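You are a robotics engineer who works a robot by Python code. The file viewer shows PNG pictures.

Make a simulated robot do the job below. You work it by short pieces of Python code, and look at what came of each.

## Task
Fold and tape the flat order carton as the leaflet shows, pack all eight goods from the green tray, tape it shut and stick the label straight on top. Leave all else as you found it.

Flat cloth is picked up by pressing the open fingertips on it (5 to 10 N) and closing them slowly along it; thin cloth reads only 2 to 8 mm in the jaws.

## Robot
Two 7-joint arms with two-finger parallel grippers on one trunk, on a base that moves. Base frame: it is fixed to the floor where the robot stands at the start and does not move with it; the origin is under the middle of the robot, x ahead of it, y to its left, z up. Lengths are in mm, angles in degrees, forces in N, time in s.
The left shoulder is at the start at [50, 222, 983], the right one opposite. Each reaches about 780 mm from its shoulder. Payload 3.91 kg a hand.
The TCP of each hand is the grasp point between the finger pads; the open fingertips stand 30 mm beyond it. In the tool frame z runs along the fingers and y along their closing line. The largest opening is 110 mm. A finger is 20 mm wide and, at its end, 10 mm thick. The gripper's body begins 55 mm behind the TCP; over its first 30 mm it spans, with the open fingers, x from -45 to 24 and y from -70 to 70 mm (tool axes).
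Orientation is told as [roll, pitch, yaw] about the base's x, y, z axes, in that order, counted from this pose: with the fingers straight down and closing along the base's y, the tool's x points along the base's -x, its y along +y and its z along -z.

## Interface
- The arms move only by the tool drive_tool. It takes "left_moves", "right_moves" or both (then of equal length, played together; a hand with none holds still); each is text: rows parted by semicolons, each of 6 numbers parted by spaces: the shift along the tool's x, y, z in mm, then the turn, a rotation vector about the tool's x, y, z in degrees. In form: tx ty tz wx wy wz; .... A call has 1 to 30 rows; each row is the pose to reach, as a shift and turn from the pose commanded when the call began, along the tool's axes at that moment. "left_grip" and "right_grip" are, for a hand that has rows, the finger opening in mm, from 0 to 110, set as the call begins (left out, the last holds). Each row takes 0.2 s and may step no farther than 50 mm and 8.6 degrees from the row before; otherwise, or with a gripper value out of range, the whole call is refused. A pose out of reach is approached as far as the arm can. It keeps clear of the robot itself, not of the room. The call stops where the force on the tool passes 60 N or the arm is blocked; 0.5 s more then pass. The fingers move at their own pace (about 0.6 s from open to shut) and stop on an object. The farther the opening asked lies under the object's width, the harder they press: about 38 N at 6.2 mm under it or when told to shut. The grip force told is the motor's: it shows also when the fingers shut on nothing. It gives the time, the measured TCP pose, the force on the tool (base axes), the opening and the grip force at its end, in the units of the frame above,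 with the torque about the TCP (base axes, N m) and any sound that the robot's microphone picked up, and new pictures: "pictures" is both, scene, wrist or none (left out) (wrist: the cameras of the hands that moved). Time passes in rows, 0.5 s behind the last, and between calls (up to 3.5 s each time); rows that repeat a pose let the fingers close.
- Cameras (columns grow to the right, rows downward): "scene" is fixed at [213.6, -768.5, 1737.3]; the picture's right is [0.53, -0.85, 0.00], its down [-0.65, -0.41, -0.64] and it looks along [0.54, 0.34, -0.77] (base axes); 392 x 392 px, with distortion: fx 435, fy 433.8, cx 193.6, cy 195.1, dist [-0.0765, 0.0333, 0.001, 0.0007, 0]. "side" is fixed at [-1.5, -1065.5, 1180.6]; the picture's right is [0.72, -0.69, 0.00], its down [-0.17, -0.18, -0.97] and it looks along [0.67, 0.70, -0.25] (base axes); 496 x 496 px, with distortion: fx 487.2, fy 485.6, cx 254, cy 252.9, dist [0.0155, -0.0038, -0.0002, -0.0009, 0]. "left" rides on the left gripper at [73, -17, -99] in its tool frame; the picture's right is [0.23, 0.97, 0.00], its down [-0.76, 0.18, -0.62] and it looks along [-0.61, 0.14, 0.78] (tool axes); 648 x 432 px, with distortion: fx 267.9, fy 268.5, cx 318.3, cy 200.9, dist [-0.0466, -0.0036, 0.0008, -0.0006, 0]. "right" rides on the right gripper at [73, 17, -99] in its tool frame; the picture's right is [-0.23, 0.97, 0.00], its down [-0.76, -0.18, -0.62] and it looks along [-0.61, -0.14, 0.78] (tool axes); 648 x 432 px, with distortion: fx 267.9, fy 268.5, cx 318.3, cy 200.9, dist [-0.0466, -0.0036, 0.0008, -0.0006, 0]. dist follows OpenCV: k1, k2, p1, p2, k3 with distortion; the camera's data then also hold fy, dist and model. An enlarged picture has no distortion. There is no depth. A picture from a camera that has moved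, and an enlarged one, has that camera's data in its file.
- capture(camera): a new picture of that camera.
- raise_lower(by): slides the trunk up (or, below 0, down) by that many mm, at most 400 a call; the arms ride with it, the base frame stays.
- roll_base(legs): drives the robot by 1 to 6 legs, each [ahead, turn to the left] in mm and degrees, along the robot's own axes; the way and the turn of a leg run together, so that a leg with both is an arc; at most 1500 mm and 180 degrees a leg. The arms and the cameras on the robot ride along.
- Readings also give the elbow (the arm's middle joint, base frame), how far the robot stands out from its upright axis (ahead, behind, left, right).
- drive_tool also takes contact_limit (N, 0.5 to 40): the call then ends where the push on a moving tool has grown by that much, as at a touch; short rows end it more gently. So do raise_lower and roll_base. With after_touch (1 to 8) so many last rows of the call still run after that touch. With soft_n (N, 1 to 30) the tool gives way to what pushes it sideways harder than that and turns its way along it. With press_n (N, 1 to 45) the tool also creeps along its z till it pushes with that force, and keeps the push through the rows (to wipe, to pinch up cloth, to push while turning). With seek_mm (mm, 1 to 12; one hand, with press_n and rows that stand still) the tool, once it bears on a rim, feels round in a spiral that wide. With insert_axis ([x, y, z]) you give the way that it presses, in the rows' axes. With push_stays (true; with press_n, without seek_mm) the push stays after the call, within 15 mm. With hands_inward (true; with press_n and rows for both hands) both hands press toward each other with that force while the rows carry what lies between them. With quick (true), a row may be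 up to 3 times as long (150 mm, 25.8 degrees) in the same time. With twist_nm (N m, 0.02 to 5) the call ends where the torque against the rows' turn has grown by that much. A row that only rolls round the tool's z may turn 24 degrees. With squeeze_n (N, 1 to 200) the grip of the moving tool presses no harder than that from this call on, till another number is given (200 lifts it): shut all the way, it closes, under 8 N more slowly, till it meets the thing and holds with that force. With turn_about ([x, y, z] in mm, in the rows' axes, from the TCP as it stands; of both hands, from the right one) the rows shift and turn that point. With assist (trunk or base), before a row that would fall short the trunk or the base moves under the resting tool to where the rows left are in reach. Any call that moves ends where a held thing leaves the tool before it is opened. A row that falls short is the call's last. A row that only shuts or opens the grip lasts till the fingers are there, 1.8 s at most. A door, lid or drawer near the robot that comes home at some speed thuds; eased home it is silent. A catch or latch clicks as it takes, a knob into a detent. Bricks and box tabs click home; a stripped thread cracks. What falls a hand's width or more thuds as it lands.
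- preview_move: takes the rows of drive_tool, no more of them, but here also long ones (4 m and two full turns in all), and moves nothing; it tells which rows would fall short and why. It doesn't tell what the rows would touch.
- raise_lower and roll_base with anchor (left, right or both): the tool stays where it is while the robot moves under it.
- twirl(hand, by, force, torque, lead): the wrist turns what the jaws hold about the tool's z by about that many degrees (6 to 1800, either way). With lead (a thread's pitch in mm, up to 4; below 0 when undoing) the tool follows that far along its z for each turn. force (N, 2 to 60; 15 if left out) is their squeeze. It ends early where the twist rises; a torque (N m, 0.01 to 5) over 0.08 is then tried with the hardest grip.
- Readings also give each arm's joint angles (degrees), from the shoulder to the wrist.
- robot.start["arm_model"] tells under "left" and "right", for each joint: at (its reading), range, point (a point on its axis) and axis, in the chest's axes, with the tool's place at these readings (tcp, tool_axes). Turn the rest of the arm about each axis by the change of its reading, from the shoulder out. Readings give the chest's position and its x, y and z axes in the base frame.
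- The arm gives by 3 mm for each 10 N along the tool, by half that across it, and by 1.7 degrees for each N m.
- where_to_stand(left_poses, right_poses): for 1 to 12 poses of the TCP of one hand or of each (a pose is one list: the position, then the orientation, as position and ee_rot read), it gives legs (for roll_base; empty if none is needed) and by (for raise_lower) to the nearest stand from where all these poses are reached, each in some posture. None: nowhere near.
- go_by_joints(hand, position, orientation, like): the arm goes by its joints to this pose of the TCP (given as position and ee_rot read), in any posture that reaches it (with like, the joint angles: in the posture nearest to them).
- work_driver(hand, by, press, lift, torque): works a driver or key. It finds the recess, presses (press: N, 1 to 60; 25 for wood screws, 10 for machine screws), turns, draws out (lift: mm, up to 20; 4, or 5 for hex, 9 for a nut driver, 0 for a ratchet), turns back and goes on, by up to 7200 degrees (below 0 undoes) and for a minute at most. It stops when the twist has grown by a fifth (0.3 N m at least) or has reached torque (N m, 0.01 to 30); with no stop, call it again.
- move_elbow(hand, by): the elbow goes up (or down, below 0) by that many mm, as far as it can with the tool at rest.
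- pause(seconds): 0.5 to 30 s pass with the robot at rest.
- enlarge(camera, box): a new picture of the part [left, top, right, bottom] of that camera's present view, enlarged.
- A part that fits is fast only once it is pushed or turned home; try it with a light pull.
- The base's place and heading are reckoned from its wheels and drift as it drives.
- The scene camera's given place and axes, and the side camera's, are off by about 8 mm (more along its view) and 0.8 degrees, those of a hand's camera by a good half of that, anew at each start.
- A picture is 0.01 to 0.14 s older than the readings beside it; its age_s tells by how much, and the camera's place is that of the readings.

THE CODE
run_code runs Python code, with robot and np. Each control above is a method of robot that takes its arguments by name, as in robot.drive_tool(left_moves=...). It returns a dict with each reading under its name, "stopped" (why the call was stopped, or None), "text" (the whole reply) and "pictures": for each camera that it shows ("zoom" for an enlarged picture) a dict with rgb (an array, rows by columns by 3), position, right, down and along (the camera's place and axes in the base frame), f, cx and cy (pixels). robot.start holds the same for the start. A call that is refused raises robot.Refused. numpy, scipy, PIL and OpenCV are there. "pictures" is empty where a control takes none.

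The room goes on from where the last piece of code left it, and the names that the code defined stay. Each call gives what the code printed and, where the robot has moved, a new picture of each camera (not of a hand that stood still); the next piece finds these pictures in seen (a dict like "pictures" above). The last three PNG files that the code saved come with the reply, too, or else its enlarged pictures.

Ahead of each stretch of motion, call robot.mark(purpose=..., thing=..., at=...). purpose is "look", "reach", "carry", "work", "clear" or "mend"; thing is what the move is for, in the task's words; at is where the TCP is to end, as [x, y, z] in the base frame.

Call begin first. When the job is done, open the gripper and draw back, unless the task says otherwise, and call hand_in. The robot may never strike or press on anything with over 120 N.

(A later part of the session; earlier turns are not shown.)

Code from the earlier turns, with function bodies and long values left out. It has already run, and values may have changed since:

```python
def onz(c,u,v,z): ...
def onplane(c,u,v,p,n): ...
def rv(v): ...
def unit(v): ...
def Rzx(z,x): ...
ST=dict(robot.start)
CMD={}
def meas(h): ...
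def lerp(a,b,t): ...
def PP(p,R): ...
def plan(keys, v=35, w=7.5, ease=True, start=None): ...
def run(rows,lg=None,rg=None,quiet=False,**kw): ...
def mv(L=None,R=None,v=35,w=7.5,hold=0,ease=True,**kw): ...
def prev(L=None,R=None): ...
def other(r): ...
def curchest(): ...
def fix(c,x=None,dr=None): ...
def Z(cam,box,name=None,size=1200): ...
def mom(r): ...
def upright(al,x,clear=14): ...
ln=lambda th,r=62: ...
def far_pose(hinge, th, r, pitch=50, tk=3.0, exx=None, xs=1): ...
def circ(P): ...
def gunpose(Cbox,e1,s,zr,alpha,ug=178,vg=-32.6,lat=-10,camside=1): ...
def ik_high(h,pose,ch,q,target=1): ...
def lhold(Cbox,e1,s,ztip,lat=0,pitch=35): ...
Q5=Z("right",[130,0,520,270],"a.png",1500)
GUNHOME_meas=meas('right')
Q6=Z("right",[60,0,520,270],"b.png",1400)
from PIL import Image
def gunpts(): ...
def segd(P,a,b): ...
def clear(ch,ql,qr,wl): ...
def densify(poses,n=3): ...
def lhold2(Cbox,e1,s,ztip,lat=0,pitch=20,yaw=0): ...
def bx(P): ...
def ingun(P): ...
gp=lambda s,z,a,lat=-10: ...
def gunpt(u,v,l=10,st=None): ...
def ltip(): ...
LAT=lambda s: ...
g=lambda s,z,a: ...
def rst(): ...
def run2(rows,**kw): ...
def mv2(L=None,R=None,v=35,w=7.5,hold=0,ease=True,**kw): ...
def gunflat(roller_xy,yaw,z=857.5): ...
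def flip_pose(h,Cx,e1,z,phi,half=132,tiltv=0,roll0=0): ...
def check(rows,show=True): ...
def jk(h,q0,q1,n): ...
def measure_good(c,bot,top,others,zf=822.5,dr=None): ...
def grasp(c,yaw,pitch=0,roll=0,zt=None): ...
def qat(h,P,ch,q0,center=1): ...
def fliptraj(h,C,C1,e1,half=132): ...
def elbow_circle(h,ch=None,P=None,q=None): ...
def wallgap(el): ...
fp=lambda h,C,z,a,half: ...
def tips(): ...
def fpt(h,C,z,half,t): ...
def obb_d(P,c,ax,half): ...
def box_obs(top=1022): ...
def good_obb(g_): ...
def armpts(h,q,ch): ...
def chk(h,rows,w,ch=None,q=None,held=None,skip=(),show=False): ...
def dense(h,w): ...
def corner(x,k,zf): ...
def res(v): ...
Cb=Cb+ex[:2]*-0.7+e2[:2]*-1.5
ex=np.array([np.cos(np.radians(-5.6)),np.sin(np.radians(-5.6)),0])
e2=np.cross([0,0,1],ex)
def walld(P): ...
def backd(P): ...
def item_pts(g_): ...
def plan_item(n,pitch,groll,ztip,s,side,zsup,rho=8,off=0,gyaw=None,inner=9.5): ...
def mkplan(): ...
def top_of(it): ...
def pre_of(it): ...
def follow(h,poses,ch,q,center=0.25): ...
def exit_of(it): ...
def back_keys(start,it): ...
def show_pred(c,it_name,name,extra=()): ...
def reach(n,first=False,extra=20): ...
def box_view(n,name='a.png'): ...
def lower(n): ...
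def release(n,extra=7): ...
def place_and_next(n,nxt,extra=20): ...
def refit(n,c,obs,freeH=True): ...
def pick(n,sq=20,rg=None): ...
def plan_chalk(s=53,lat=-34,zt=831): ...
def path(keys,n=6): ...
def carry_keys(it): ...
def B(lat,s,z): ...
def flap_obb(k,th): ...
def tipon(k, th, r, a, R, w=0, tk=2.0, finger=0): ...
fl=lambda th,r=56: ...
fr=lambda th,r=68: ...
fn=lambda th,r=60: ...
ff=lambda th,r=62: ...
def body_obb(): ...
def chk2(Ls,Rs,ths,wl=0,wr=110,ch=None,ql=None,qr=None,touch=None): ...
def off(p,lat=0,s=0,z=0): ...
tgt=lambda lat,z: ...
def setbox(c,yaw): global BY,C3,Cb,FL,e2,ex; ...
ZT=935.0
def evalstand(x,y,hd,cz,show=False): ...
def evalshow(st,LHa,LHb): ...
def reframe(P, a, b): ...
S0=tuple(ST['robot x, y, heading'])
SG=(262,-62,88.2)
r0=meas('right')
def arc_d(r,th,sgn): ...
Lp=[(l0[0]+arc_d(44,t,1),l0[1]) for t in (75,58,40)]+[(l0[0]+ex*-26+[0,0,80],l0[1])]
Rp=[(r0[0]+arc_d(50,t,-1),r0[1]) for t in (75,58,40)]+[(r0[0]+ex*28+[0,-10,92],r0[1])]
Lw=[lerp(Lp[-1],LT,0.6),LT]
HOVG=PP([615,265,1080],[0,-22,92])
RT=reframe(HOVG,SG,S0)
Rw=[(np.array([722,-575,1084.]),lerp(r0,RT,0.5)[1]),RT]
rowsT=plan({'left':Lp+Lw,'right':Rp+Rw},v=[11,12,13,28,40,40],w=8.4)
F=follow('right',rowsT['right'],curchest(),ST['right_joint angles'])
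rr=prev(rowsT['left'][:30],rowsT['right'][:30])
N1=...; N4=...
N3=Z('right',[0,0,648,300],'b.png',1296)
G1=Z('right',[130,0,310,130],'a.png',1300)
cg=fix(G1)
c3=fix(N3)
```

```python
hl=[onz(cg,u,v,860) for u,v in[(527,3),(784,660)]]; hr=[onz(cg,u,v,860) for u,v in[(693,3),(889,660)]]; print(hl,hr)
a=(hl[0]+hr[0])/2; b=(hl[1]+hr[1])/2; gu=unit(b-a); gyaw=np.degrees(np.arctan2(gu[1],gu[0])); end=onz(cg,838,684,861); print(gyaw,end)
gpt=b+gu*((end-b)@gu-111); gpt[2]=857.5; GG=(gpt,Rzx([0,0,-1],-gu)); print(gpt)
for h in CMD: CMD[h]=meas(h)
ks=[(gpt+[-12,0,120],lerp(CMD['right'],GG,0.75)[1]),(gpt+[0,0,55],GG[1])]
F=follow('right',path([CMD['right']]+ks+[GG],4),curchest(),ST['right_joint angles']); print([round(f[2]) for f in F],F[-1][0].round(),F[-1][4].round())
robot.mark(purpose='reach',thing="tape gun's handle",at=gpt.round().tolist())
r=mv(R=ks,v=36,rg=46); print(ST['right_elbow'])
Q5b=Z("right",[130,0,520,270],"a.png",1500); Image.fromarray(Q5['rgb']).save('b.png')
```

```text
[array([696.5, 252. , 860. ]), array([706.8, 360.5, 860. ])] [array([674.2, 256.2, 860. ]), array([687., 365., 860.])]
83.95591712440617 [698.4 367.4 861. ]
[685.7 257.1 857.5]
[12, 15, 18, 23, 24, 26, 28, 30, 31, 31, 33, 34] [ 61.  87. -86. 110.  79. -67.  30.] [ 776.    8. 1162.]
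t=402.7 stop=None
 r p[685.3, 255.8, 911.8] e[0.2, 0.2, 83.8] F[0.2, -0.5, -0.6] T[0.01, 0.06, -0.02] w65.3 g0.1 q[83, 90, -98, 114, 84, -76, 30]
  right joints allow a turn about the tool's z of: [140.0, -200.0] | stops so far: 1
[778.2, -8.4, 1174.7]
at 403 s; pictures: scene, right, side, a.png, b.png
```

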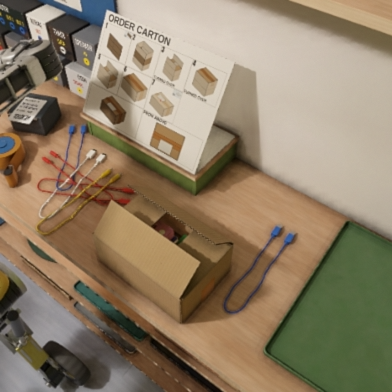

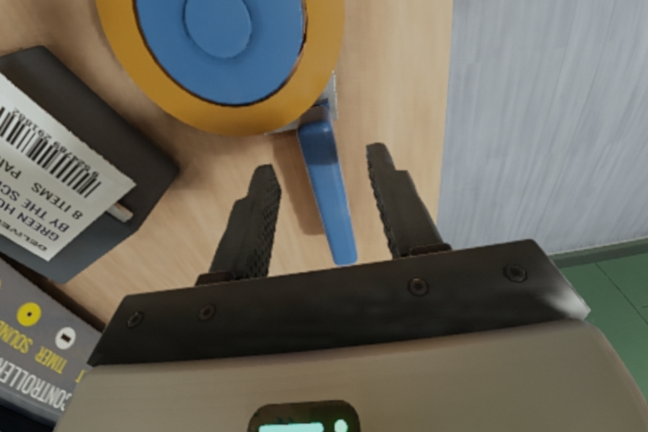

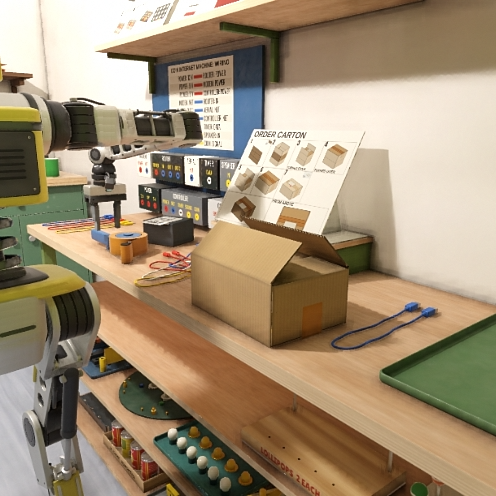

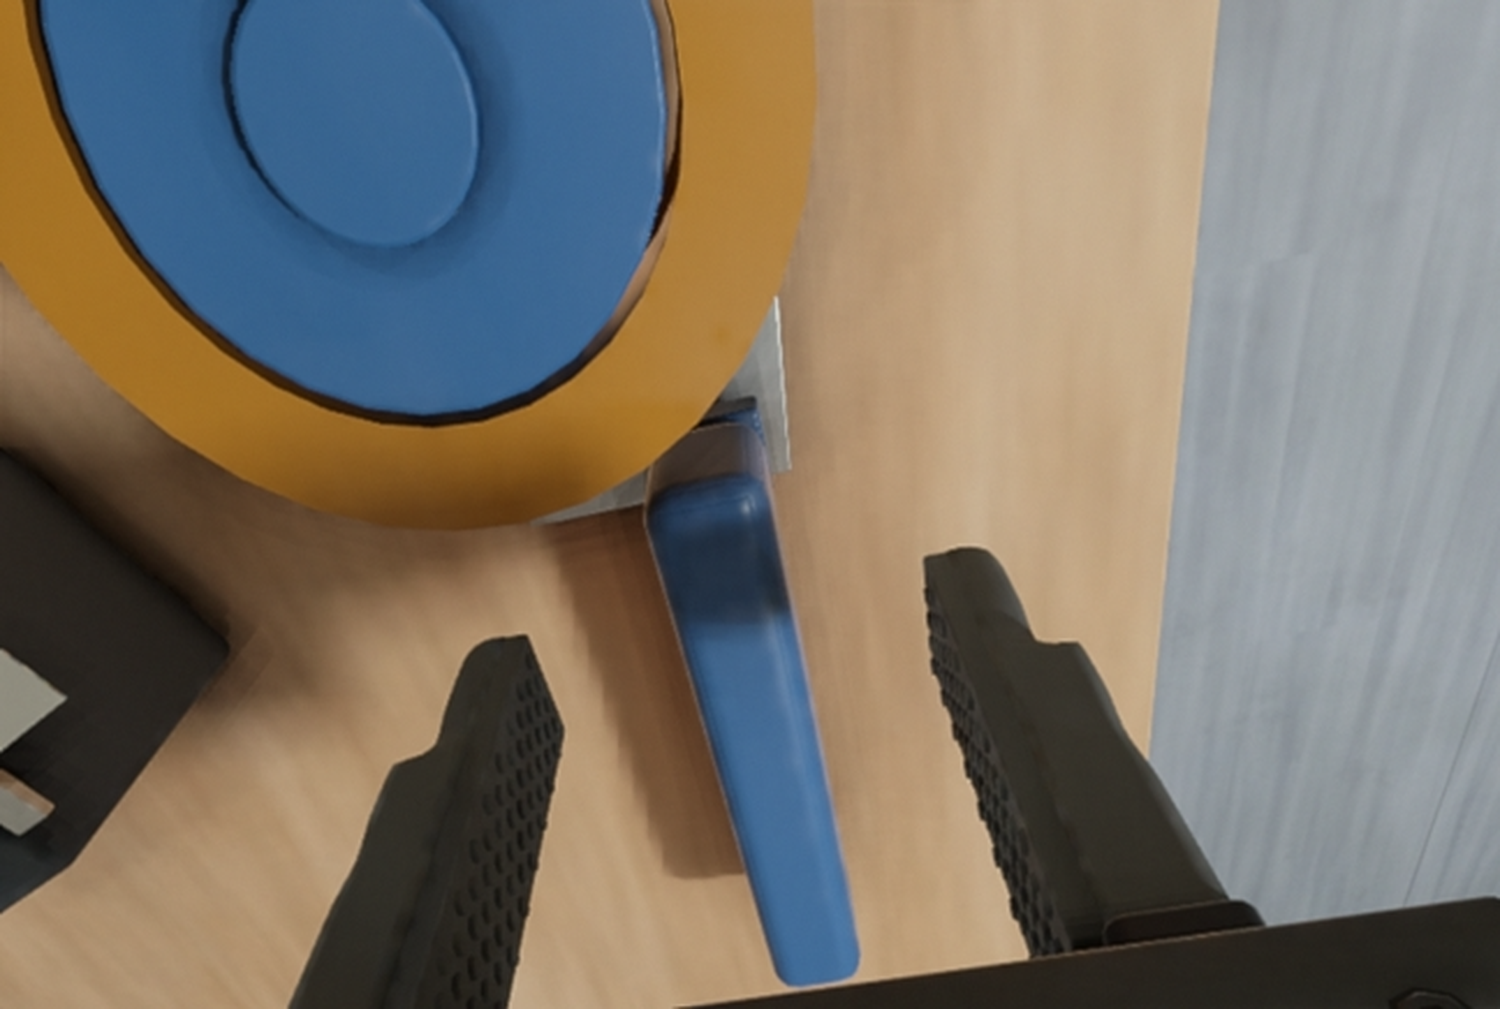

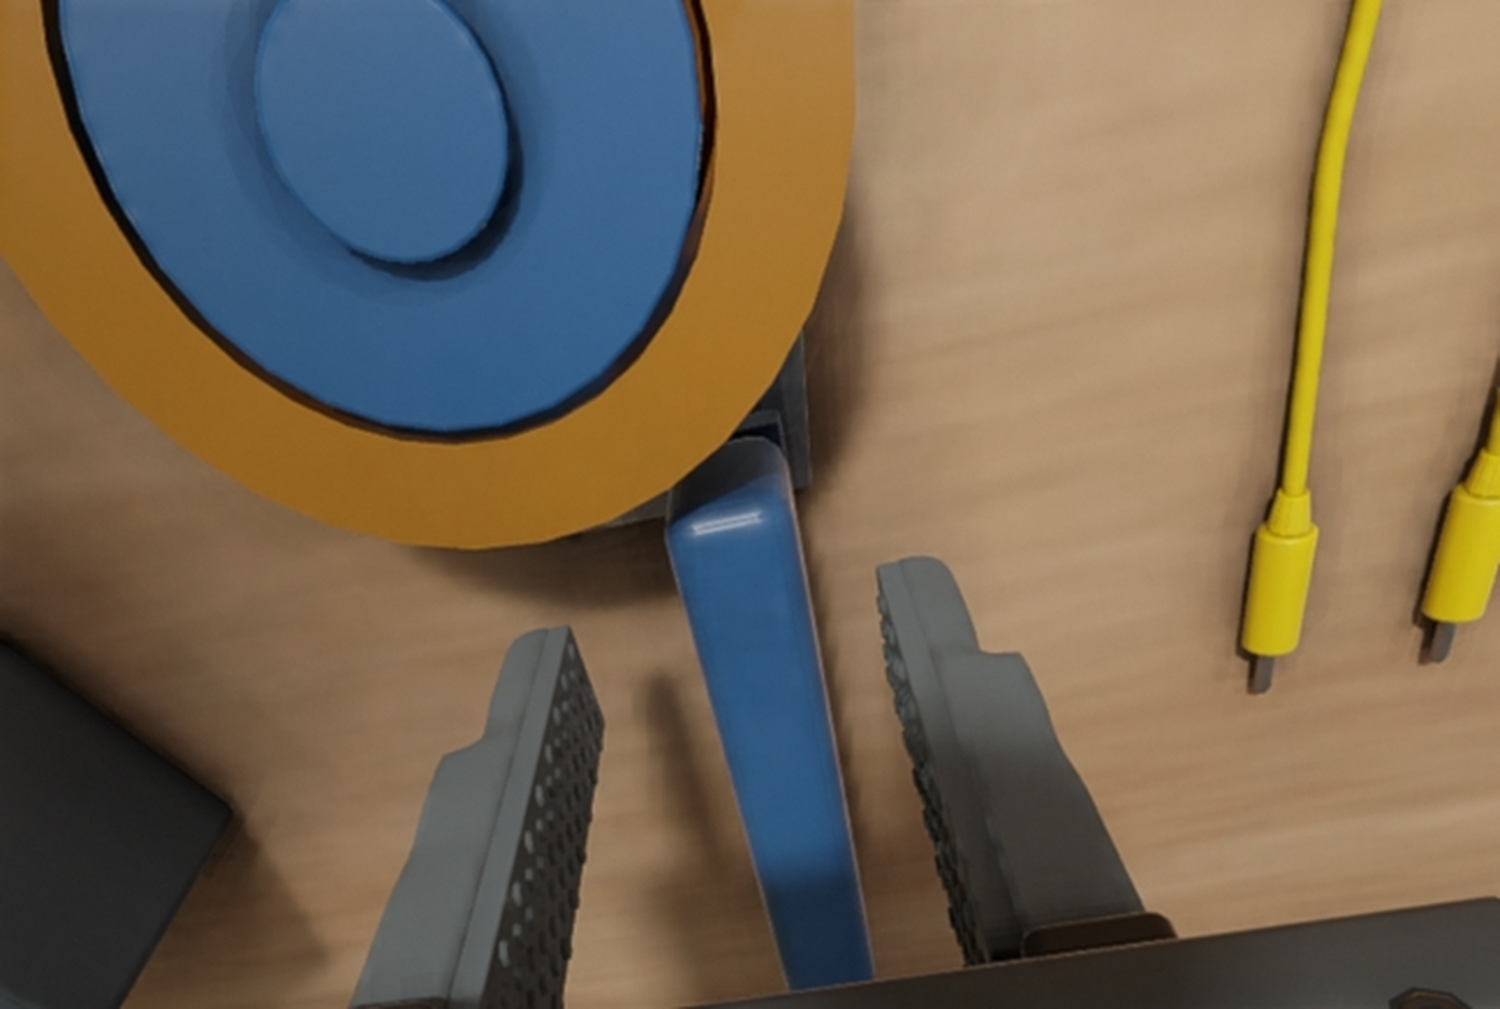

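```python
c0,c1=fix(Q5),fix(Q5b)
def feat(c,hub,root,l,r_):
    return onz(c,*hub,879),onz(c,*root,863),(onz(c,*l,860)+onz(c,*r_,860))/2
h0,r0_,e0=feat(c0,(385,118),(728,522),(786,970),(872,962)); h1,r1_,e1_=feat(c1,(352,100),(704,500),(776,962),(858,955))
yaw0=np.degrees(np.arctan2(*(e0-r0_)[[1,0]])); yaw1=np.degrees(np.arctan2(*(e1_-r1_)[[1,0]])); print(yaw0,yaw1,np.degrees(np.arctan2(*(e0-h0)[[1,0]])),np.degrees(np.arctan2(*(e1_-h1)[[1,0]])))
Q=rv([0,0,yaw1-yaw0]); print(Q@(GUNHOME_meas[0]-r0_)+r1_,Q@(GUNHOME_meas[0]-h0)+h1,GG[0])
gpt=(Q@(GUNHOME_meas[0]-r0_)+r1_+Q@(GUNHOME_meas[0]-h0)+h1)/2; gpt[2]=858
gu=unit(np.r_[(e1_-r1_)[:2],0]); GG=(gpt+gu*1.5,Rzx([0,0,-1],-gu)); print(GG[0],ST['right_width'])
CMD['right']=meas('right')
r=mv(R=[GG],v=18,quiet=True,rg=46,squeeze_n=200)
print(r['right_contact_force'],meas('right')[0]-GG[0],r['right_width'])
if not r['stopped'] and np.linalg.norm(r['right_contact_force'])<3:
    r=run({'right':[CMD['right']]},rg=0); GRIP2=meas('right'); Q6b=Z("right",[60,0,520,270],"a.png",1400); Image.fromarray(Q6['rgb']).save('b.png')
```

```text
-6.458209740801024 84.11620244398078 1.8874575776331637 92.42170046339416
[685.1 260.3 857.5] [685.5 260.8 857.5] [685.7 257.1 857.5]
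[685.4 262.  858. ] 65.3
[0.1, -0.4, -1.0] [-0.  -0.   0.3] 46.0
t=405.3 stop=None
 r p[685.3, 262.3, 858.7] e[-0.2, -0.2, 84.4] F[0.6, -0.5, 0.4] T[0.04, 0.03, 0.0] w21.8 g37.9 q[77, 85, -102, 110, 80, -67, 30]
  right joints allow a turn about the tool's z of: [140.0, -200.0] | stops so far: 1
at 405 s; pictures: scene, right, side, a.png, b.png
```

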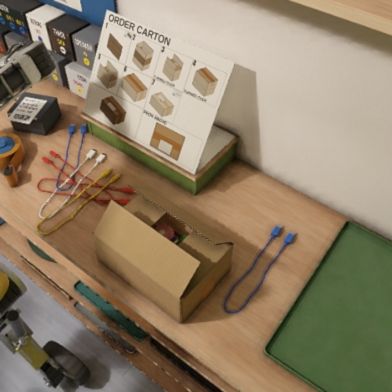

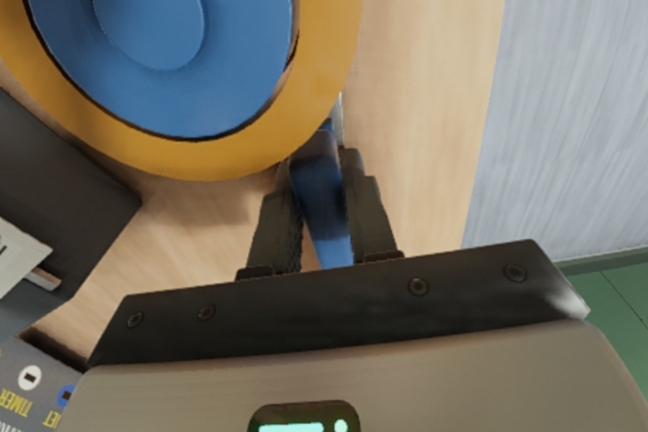

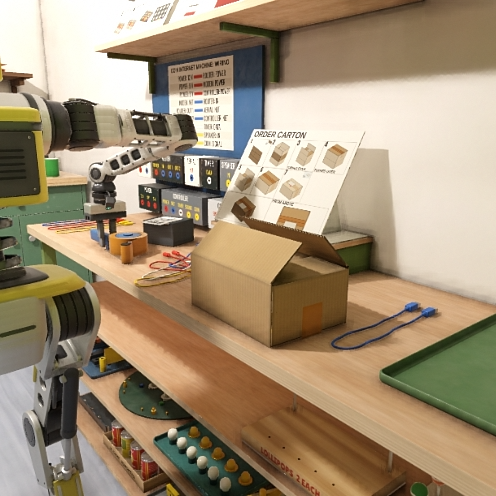

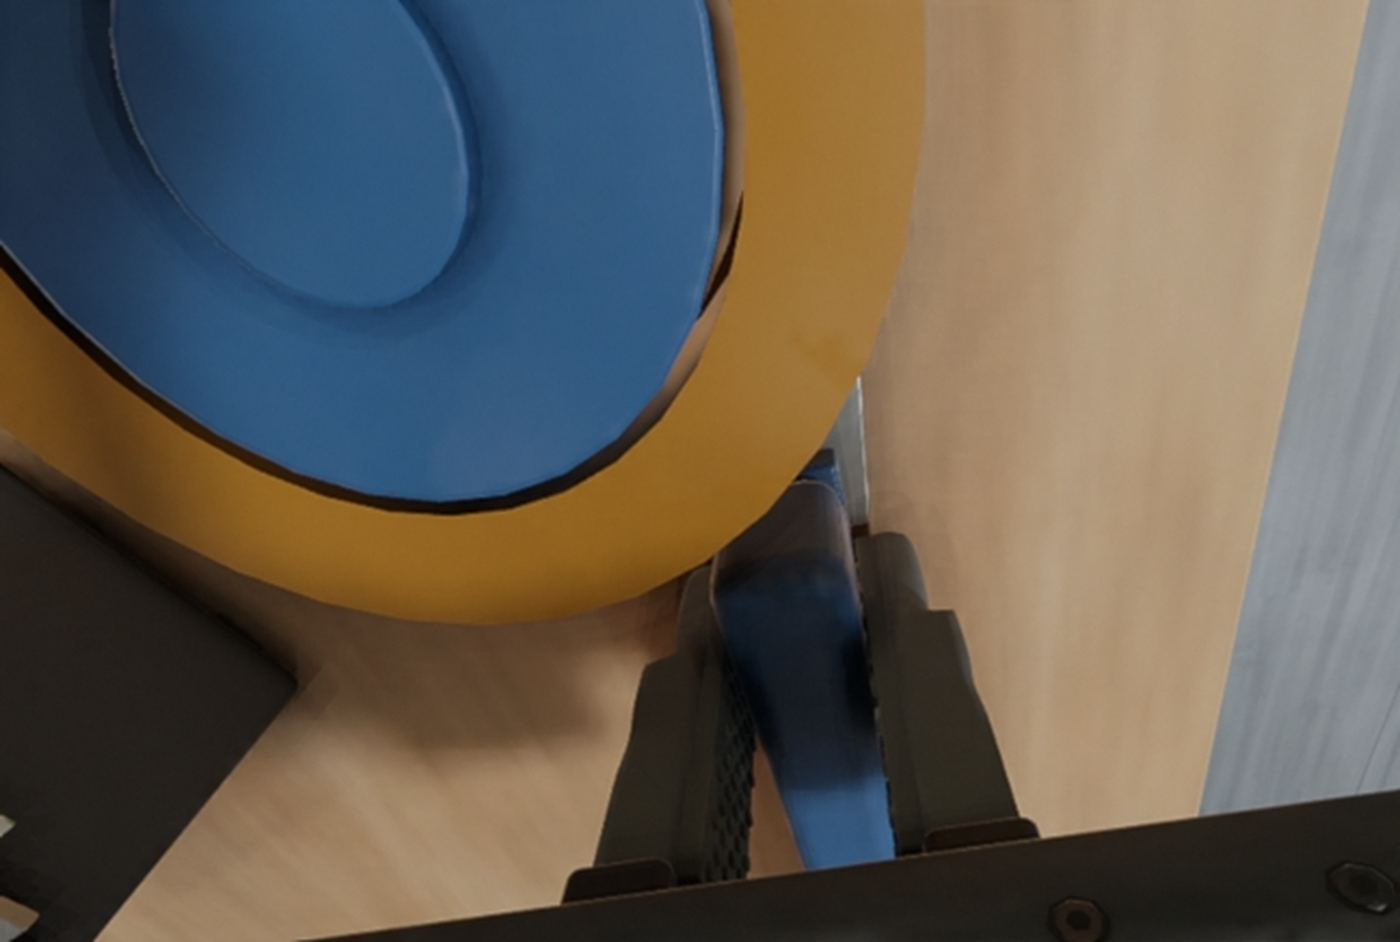

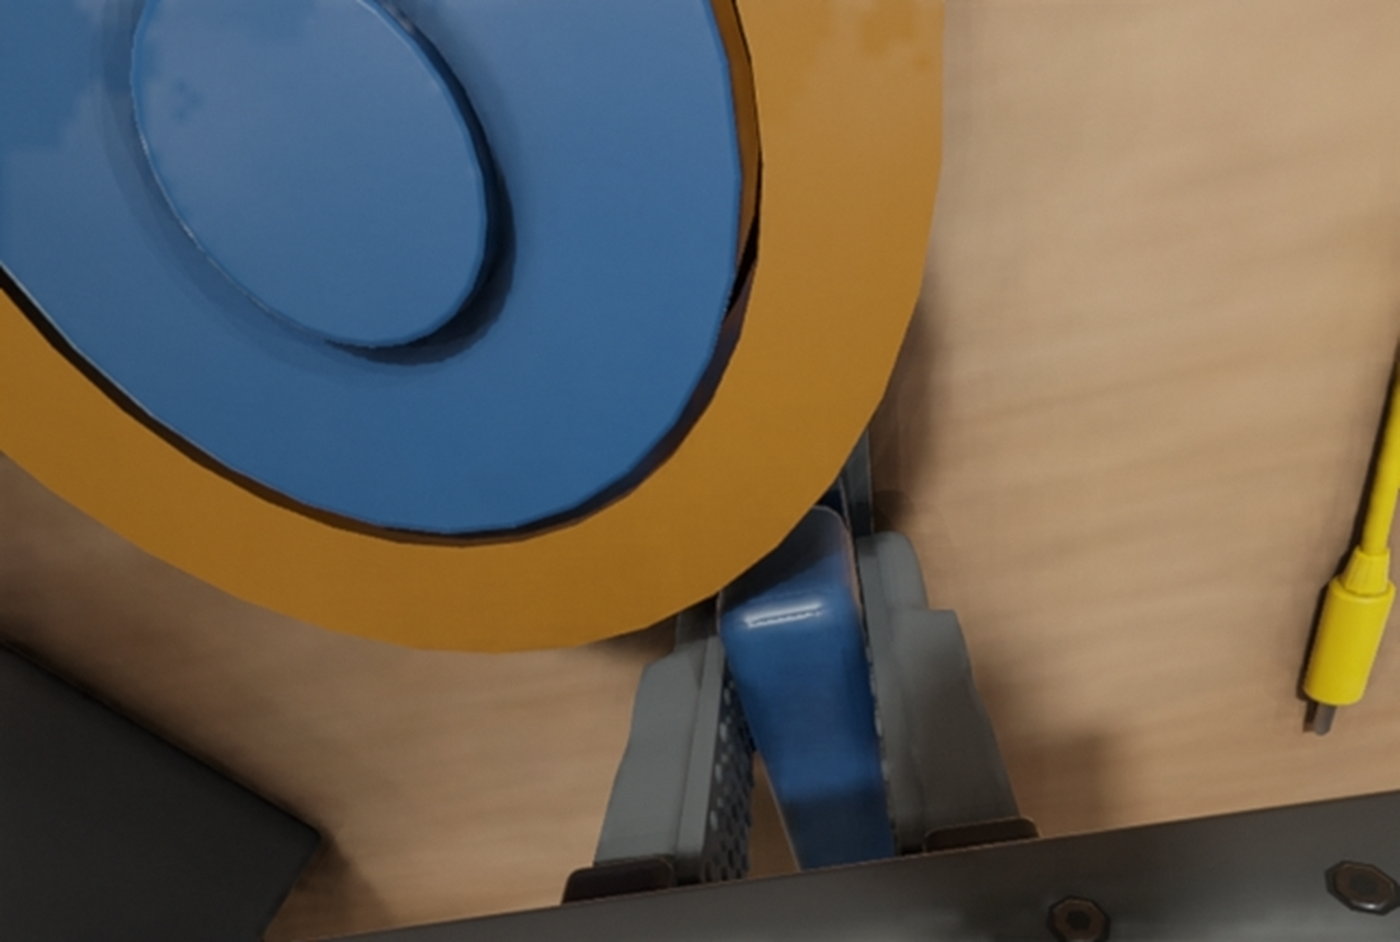

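```python
def intool(c,u,v,z,st): return st[1].T@(onz(fix(c),u,v,z)-st[0])
print(intool(Q6,402,345,879,GUNHOME_meas),intool(Q6b,372,307,879,GRIP2)); print(intool(Q6,460,533,876,GUNHOME_meas),intool(Q6b,440,501,876,GRIP2))
UG=189; GP=gunpts()
SG=tuple(ST['robot x, y, heading']); STP=(SG[0],SG[1],-39.5)
setbox(Cb+[13,2],-8.8)   # this frame shows the room about 13 mm further along +X
Rc=gp(0,0,0)[1]; Q=rv([0,0,STP[2]])
CARRY_T=(np.array([STP[0],STP[1],0])+Q@[440,-290,1238],Rc); print(bx(CARRY_T[0]))
CARRY=reframe(CARRY_T,STP,SG); g0=meas('right')
ks=[(g0[0]+[0,0,25],g0[1]),(g0[0]+[-8,5,110],g0[1]),(np.array([625,310,1120.]),lerp(g0,CARRY,0.4)[1]),CARRY]
CMD['right']=g0
rows=plan({'right':ks},v=[16,32,44,44],w=8)
F=follow('right',rows['right'],curchest(),ST['right_joint angles'])
for (p,R),f in zip(rows['right'],F): W=p+GP@R.T; print(p.round(),f[0].round(),round(f[2]),f[4].round(),'gun zmin',W[:,2].min().round(),'xmax',W[:,0].max().round())
W=CARRY[0]+np.vstack([GP,dense('right',22)])@CARRY[1].T; print('radius',np.linalg.norm(W[:,:2]-SG[:2],axis=1).max())
rr=prev(R=rows['right'])
```

```text
[ 66.8 -28.2 -21.5] [ 68.7 -27.4 -20.4]
[ 46.5 -34.1 -18.4] [ 48.4 -32.8 -17.4]
[-222. -173. 1238.]
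[685. 262. 866.] [ 75.  86. -98. 110.  80. -68.  30.] 34 [ 776.   11. 1165.] gun zmin 825.0 xmax 758.0
[685. 262. 881.] [ 74.  87. -94. 111.  81. -71.  30.] 33 [ 777.    6. 1168.] gun zmin 841.0 xmax 758.0
[683. 264. 909.] [ 75.  88. -90. 113.  83. -76.  30.] 31 [ 777.    0. 1171.] gun zmin 869.0 xmax 756.0
[680. 266. 939.] [ 76.  89. -86. 115.  85. -81.  30.] 29 [ 778.   -3. 1174.] gun zmin 899.0 xmax 753.0
[677. 268. 970.] [ 78.  89. -82. 116.  88. -86.  30.] 28 [ 778.   -3. 1177.] gun zmin 928.0 xmax 750.0
[ 667.  276. 1000.] [ 80.  92. -78. 119.  89. -84.  29.] 25 [ 778.  -17. 1181.] gun zmin 936.0 xmax 743.0
[ 656.  285. 1030.] [ 81.  94. -74. 122.  91. -81.  28.] 22 [ 778.  -28. 1184.] gun zmin 944.0 xmax 736.0
[ 646.  293. 1060.] [ 83.  96. -71. 124.  92. -78.  27.] 20 [ 777.  -37. 1186.] gun zmin 953.0 xmax 728.0
[ 635.  302. 1090.] [ 85.  97. -68. 126.  94. -74.  25.] 18 [ 777.  -43. 1187.] gun zmin 964.0 xmax 720.0
[ 625.  310. 1120.] [ 87.  98. -66. 127.  95. -70.  24.] 17 [ 776.  -47. 1188.] gun zmin 975.0 xmax 711.0
[ 616.  318. 1136.] [ 87.  99. -66. 128.  95. -63.  22.] 16 [ 775.  -57. 1188.] gun zmin 975.0 xmax 703.0
[ 607.  325. 1152.] [ 87. 101. -66. 130.  95. -55.  20.] 14 [ 774.  -64. 1188.] gun zmin 977.0 xmax 694.0
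[ 598.  333. 1167.] [ 88. 102. -67. 131.  95. -47.  18.] 13 [ 773.  -69. 1188.] gun zmin 981.0 xmax 685.0
[ 589.  341. 1183.] [ 88. 102. -69. 131.  94. -39.  16.] 13 [ 773.  -72. 1187.] gun zmin 988.0 xmax 675.0
[ 580.  348. 1199.] [ 88. 102. -70. 131.  94. -31.  14.] 13 [ 773.  -71. 1187.] gun zmin 999.0 xmax 665.0
[ 572.  356. 1214.] [ 88. 101. -72. 131.  93. -23.  11.] 13 [ 774.  -67. 1186.] gun zmin 1012.0 xmax 654.0
[ 563.  364. 1230.] [ 87. 100. -73. 130.  92. -14.   9.] 14 [ 775.  -59. 1186.] gun zmin 1028.0 xmax 642.0
[ 558.  368. 1238.] [ 87.  99. -74. 130.  92. -10.   7.] 14 [ 776.  -53. 1186.] gun zmin 1037.0 xmax 636.0
radius 617.2318566799025
every row is in reach
at 405 s; pictures: scene, side
```

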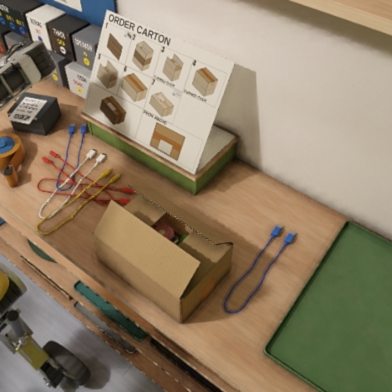

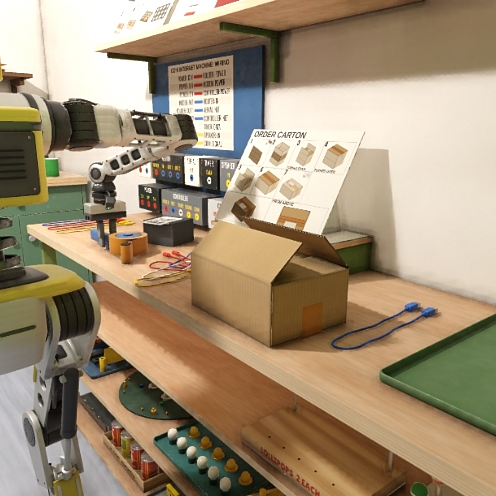

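```python
UG=188; GP=gunpts()
CARRY2=(np.array([565,372,1228.]),lerp(g0,CARRY,0.84)[1])
ks=[(g0[0]+[0,0,25],g0[1]),(g0[0]+[-8,5,110],g0[1]),(np.array([625,312,1115.]),lerp(g0,CARRY,0.36)[1]),CARRY2]
rows=plan({'right':ks},v=[16,32,44,44],w=8)
W=CARRY2[0]+np.vstack([GP,dense('right',22)])@CARRY2[1].T; print('radius',np.linalg.norm(W[:,:2]-SG[:2],axis=1).max(),'zmin',W[:,2].min())
robot.mark(purpose='carry',thing='tape gun',at=CARRY2[0].round().tolist())
r=run(rows); print(ST['right_elbow'])
if not r['stopped'] and abs(ST['right_width']-21.8)<1.5:
    robot.mark(purpose='carry',thing='tape gun',at=reframe(CARRY2,SG,STP)[0].round().tolist())
    r=other(robot.roll_base(legs=[[0,round(STP[2]-SG[2],1)]])); print(ST['right_elbow'],ST['left_elbow'])
    A5=Z('left',[120,0,520,270],'a.png',1400); A4=Z('side',[170,90,400,370],'b.png',1300); A6=Z('scene',[60,130,300,350],'c.png',1300)
```

```text
radius 608.7400433557809 zmin 1027.0568134027617
t=409.0 stop=None
 r p[564.3, 375.4, 1229.3] e[15.0, -75.4, 99.5] F[0.4, -0.4, -4.5] T[-0.01, 0.05, 0.04] w21.9 g38.1 q[96, 94, -73, 128, 88, -33, 19]
  right joints allow a turn about the tool's z of: [150.0, -190.0] | stops so far: 1
[779.6, -29.3, 1180.7]
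t=414.7 stop=None
 l p[668.3, -298.1, 1080.7] e[-0.8, 71.9, 66.4] F[0.5, 0.8, -0.6] T[0.0, -0.04, 0.02] w0.1 g29.1 q[38, 39, -26, 110, 95, -59, 146]
 r p[409.5, -573.3, 1230.3] e[15.3, -75.3, -28.9] F[0.6, 0.2, -3.5] T[0.13, 0.0, 0.01] w21.9 g38.4 q[96, 94, -73, 128, 88, -34, 19]
  stops so far: 1
base [254.7, -63.4, -39.9] chest [255.7, -61.1, 1176.0] out [509.0, 293.0, 475.0, 583.0]
[-39.6, -488.6, 1180.8] [674.6, 111.6, 1002.4]
at 415 s; pictures: scene, right, left, side, a.png, b.png, c.png
```

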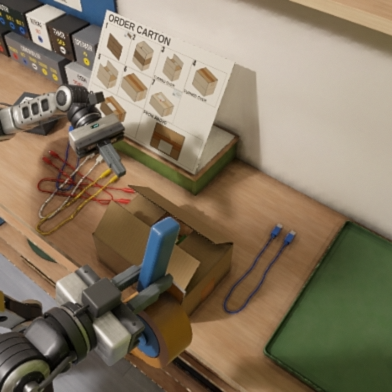

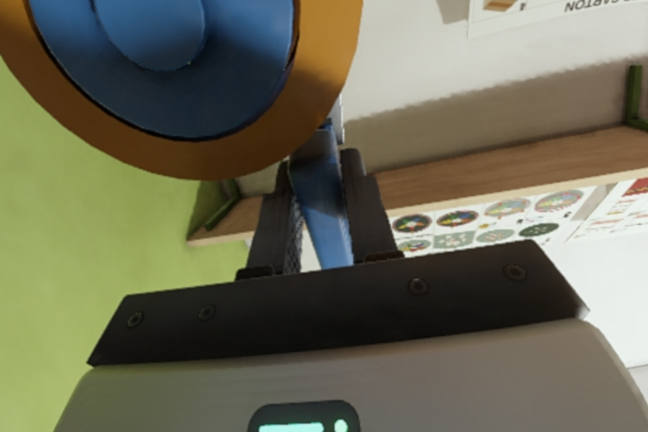

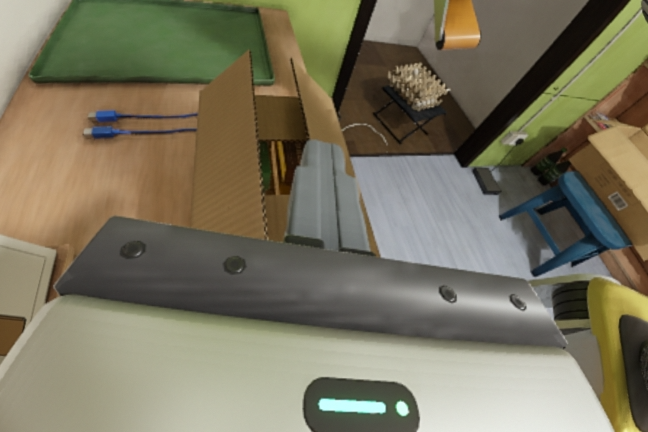

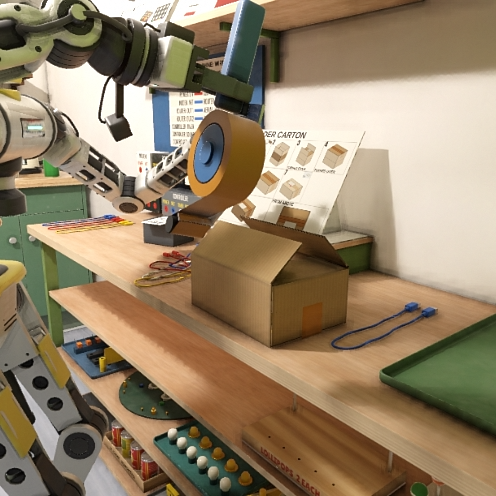

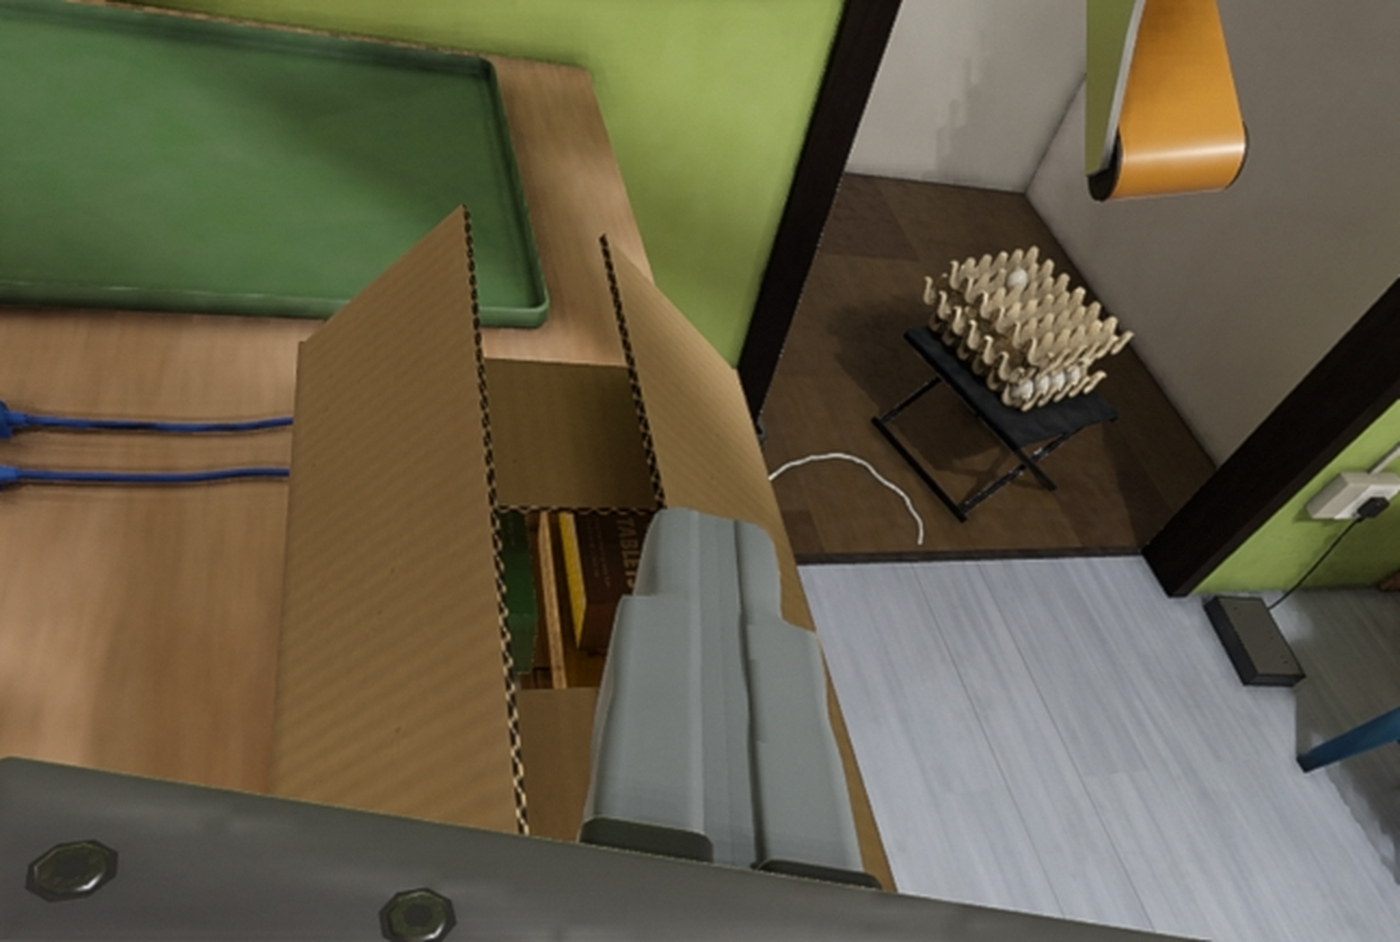

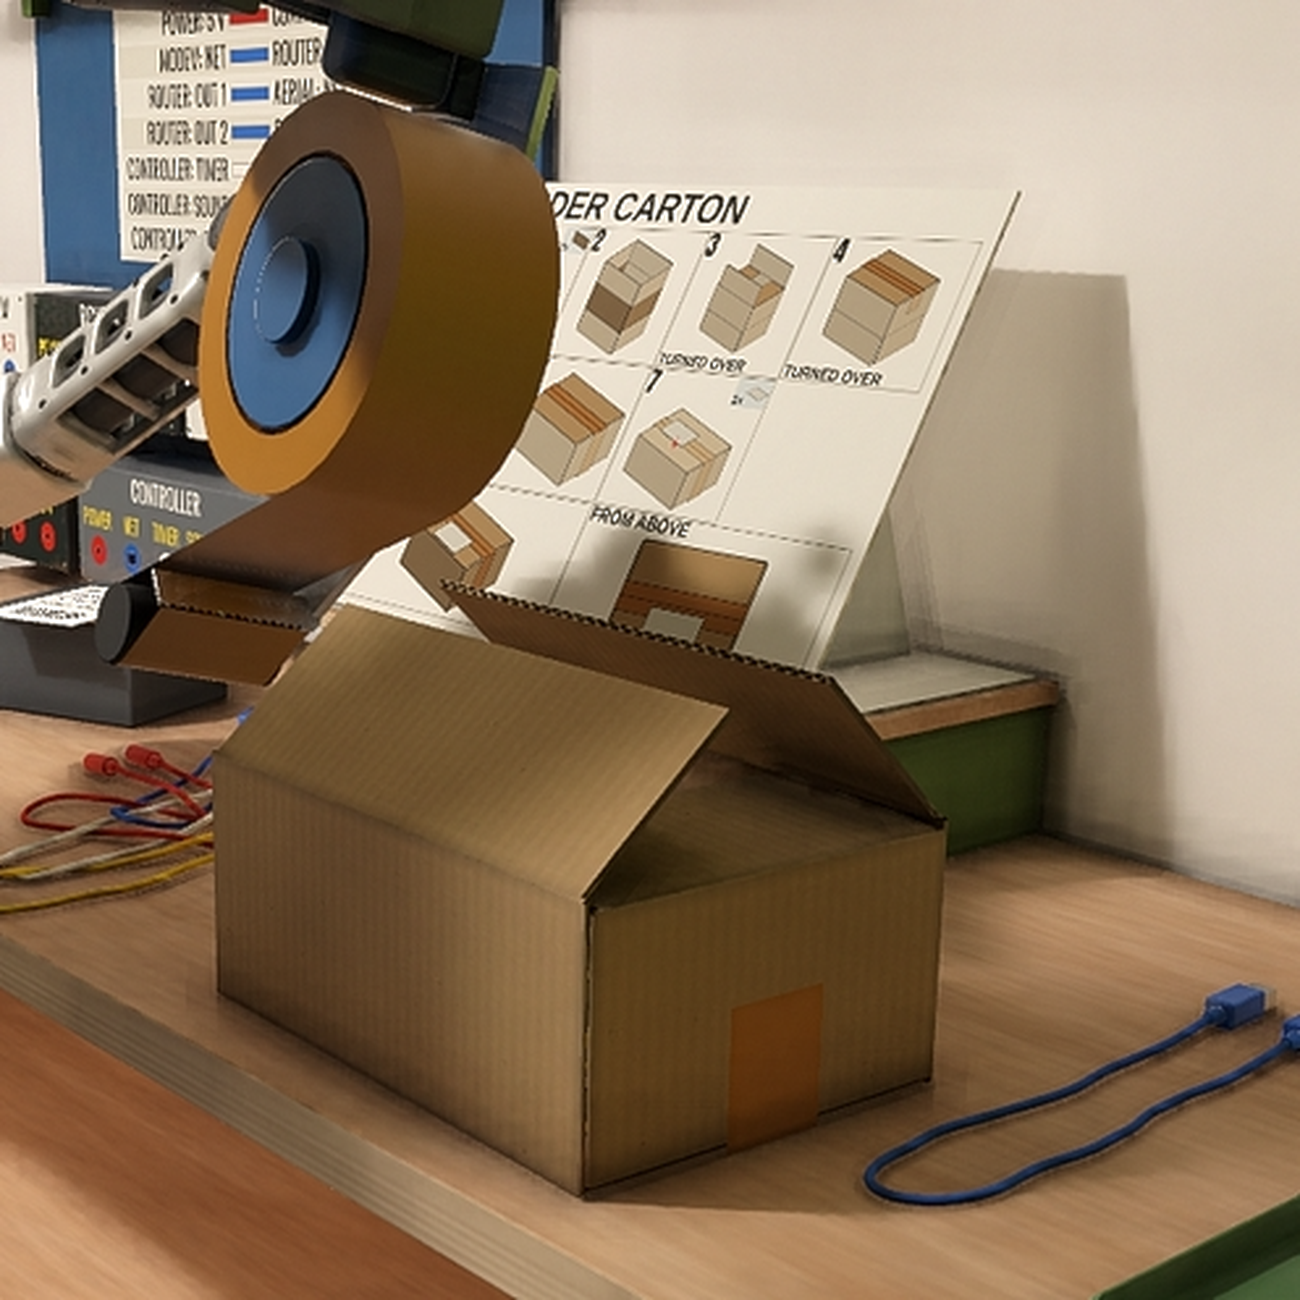

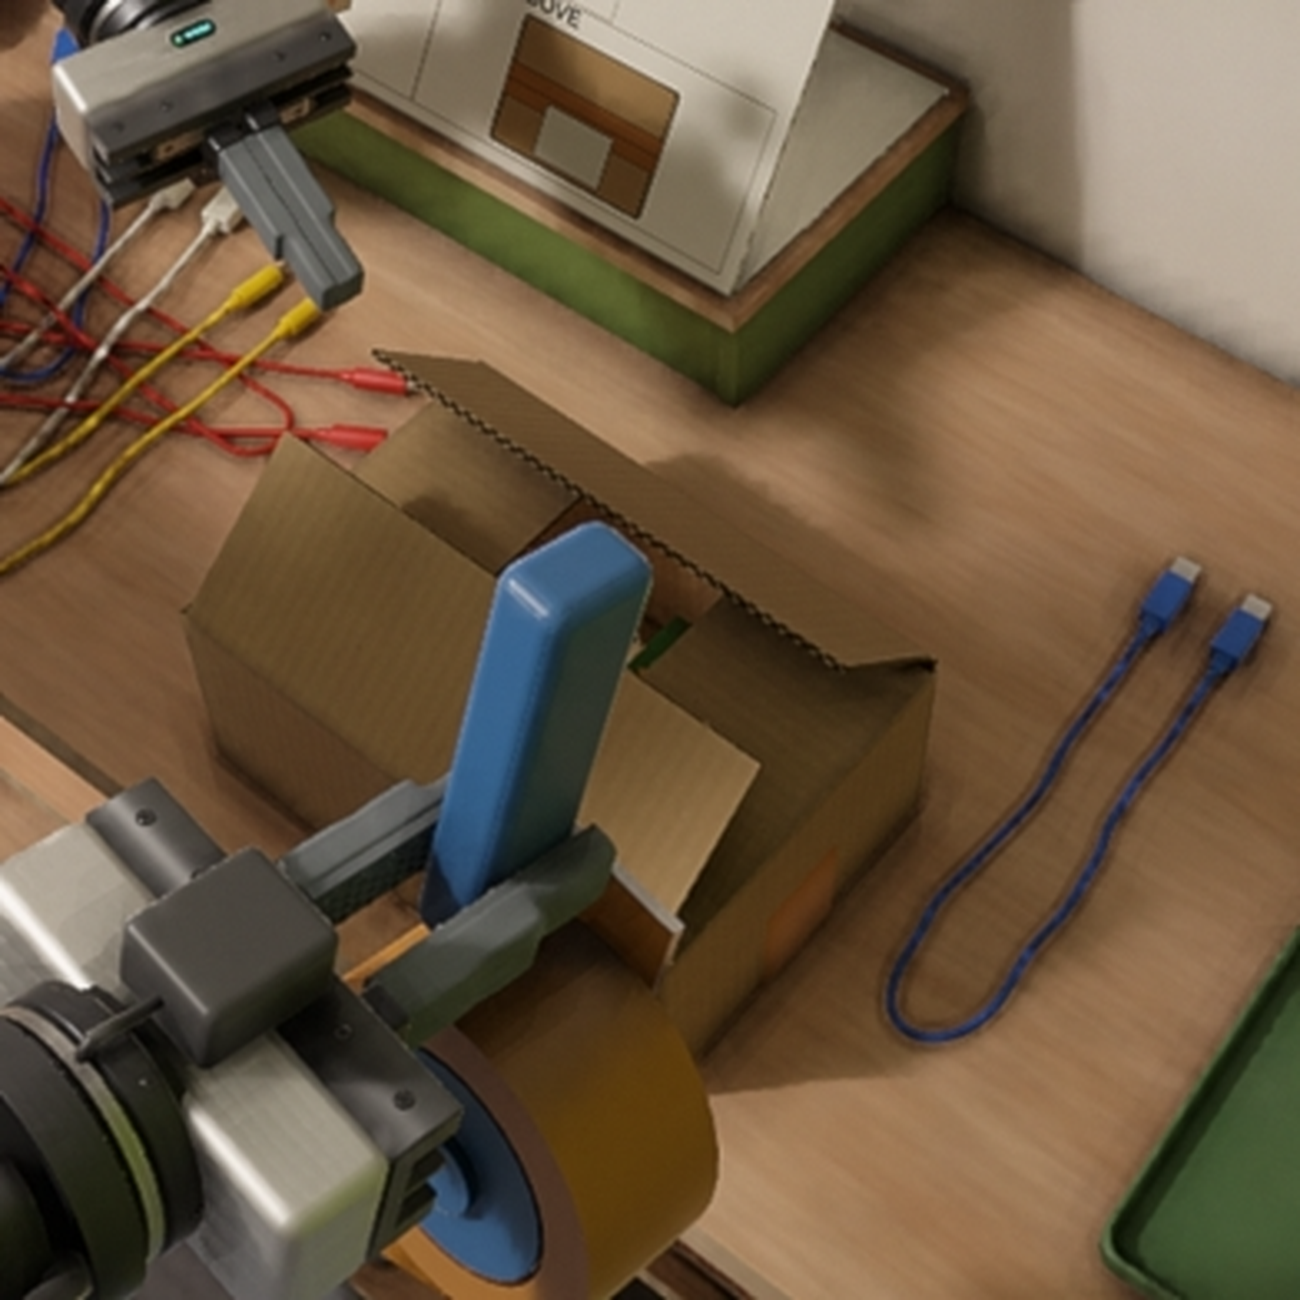

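```python
cl=fix(A5)
far=[onz(cl,u,v,933.5) for u,v in[(299,342),(276,780)]]; near=[onz(cl,u,v,933.5) for u,v in[(738,371),(897,890)]]
print([bx(p) for p in far],[bx(p) for p in near])
print('short hinge R',bx(onz(cl,550,362,931)),'tips',bx(onz(cl,570,508,934)),bx(onz(cl,560,688,934)))
for nm,uv,sg in(('far tip',(464,206),1),('near tip',(603,235),-1)):
    P=onplane(cl,*uv,B(0,-127,0),e2); print(nm,bx(P))
print(ltip())
```

```text
[array([  79.3, -128.9,  933.5]), array([ 74.8,  69.2, 933.5])] [array([-107. , -130.8,  933.5]), array([-108.8,  119.7,  933.5])]
short hinge R [ -21.3 -131.   931. ] tips [-21.  -41.2 934. ] [ -9.7  40.5 934. ]
far tip [  14.8 -127.   996.9]
near tip [ -36.5 -127.   992. ]
[array([  -9.6,  106.5, 1061.9]), array([ -19.4,  109. , 1061.9])]
at 415 s; pictures: none, as the robot has not moved
```

```python
setbox(B(-15.3,-1,0),-8.0); print(Cb)
LAT=lambda s:-7.5
for h in CMD: CMD[h]=meas(h)
LH=lhold2(Cb,ex,95,ZT-11.5,0,18,15)
Lk=[lhold2(Cb,ex,97,1025,1,18,15),lhold2(Cb,ex,95,990,2,18,15),lhold2(Cb,ex,95,960,1.5,18,15),lhold2(Cb,ex,95,933,1,18,15),LH]
Rk=[(lerp(CMD['right'],gp(-190,1000,0,-90),0.6)),gp(-190,985,0,-75),gp(-186,945,0,-30),gp(-178,905,0,-12),gp(-168,884,0,-7.5)]
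rows=plan({'left':Lk,'right':Rk},v=[40,36,22,18,12],w=8)
def check(rows,ZT=935,flaps=None,wl=80):
    CH=curchest(); FLs=follow('left',rows['left'],CH,ST['left_joint angles']); FRs=follow('right',rows['right'],CH,ST['right_joint angles'])
    for (p,R),fl_,fr_ in zip(rows['right'],FLs,FRs):
        W=np.vstack([p+GP@R.T,p+dense('right',22)@R.T]); Bx=np.array([bx(x) for x in W]); d=np.maximum(np.abs(Bx[:,:2])-[92,131.5],0); dz=np.maximum(Bx[:,2]-ZT,0)
        print(p.round(),fr_[0].round(),round(fr_[1]),round(fl_[2]),'Lel',fl_[4].round(),'to box',np.sqrt((d**2).sum(1)+dz**2).min().round(),'zmin',W[:,2].min().round(),[round(v) for v in clear(CH,fl_[0],fr_[0],wl).values()])
check(rows,1000)
rr=prev(rows['left'],rows['right'])
```

```text
[ 641.1 -428.9]
[ 425. -582. 1224.] [ 94.  91. -74. 125.  85. -29.  19.] 0 27 Lel [672. 113. 997.] to box 103.0 zmin 1023.0 [276, 444, 555, 329, 474, 555]
[ 456. -600. 1213.] [ 90.  86. -76. 120.  81. -20.  18.] 0 29 Lel [668. 112. 991.] to box 58.0 zmin 1011.0 [269, 437, 580, 324, 467, 542]
[ 485. -616. 1200.] [ 86.  80. -78. 113.  79. -13.  15.] 0 32 Lel [663. 112. 984.] to box 31.0 zmin 998.0 [268, 433, 604, 316, 459, 532]
[ 513. -629. 1185.] [ 84.  75. -80. 107.  80.  -7.  10.] 0 34 Lel [657. 114. 979.] to box 38.0 zmin 984.0 [270, 432, 623, 312, 455, 524]
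[ 538. -640. 1171.] [ 96.  70. -98. 101.  79.   3.  12.] 0 37 Lel [653. 115. 974.] to box 47.0 zmin 971.0 [267, 433, 639, 309, 451, 516]
[ 554. -641. 1157.] [ 86.  67. -88.  99.  84.   2.   4.] 0 39 Lel [649. 116. 970.] to box 46.0 zmin 957.0 [262, 429, 643, 303, 444, 507]
[ 569. -641. 1143.] [ 79.  64. -81.  96.  88.   1.  -3.] 0 40 Lel [645. 117. 967.] to box 45.0 zmin 943.0 [257, 426, 647, 297, 437, 497]
[ 583. -642. 1129.] [ 75.  61. -79.  94.  91.   1.  -8.] 0 42 Lel [642. 118. 963.] to box 43.0 zmin 929.0 [253, 423, 650, 292, 431, 489]
[ 590. -640. 1114.] [ 73.  59. -79.  92.  94.   3. -13.] 0 43 Lel [638. 118. 960.] to box 40.0 zmin 914.0 [249, 419, 650, 286, 425, 482]
[ 597. -637. 1099.] [ 71.  57. -78.  91.  92.   4. -12.] 0 44 Lel [634. 118. 956.] to box 37.0 zmin 899.0 [245, 415, 649, 280, 419, 475]
[ 601. -634. 1087.] [ 69.  56. -78.  90.  94.   5. -15.] 0 44 Lel [631. 118. 954.] to box 33.0 zmin 887.0 [241, 411, 647, 274, 414, 469]
[ 604. -630. 1077.] [ 68.  56. -78.  90.  97.   6. -19.] 0 45 Lel [629. 118. 952.] to box 28.0 zmin 877.0 [236, 406, 644, 267, 408, 463]
[ 606. -627. 1072.] [ 67.  55. -77.  90.  98.   7. -21.] 0 45 Lel [628. 118. 951.] to box 26.0 zmin 872.0 [234, 404, 642, 263, 405, 460]
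every row is in reach
at 415 s; pictures: scene, side
```

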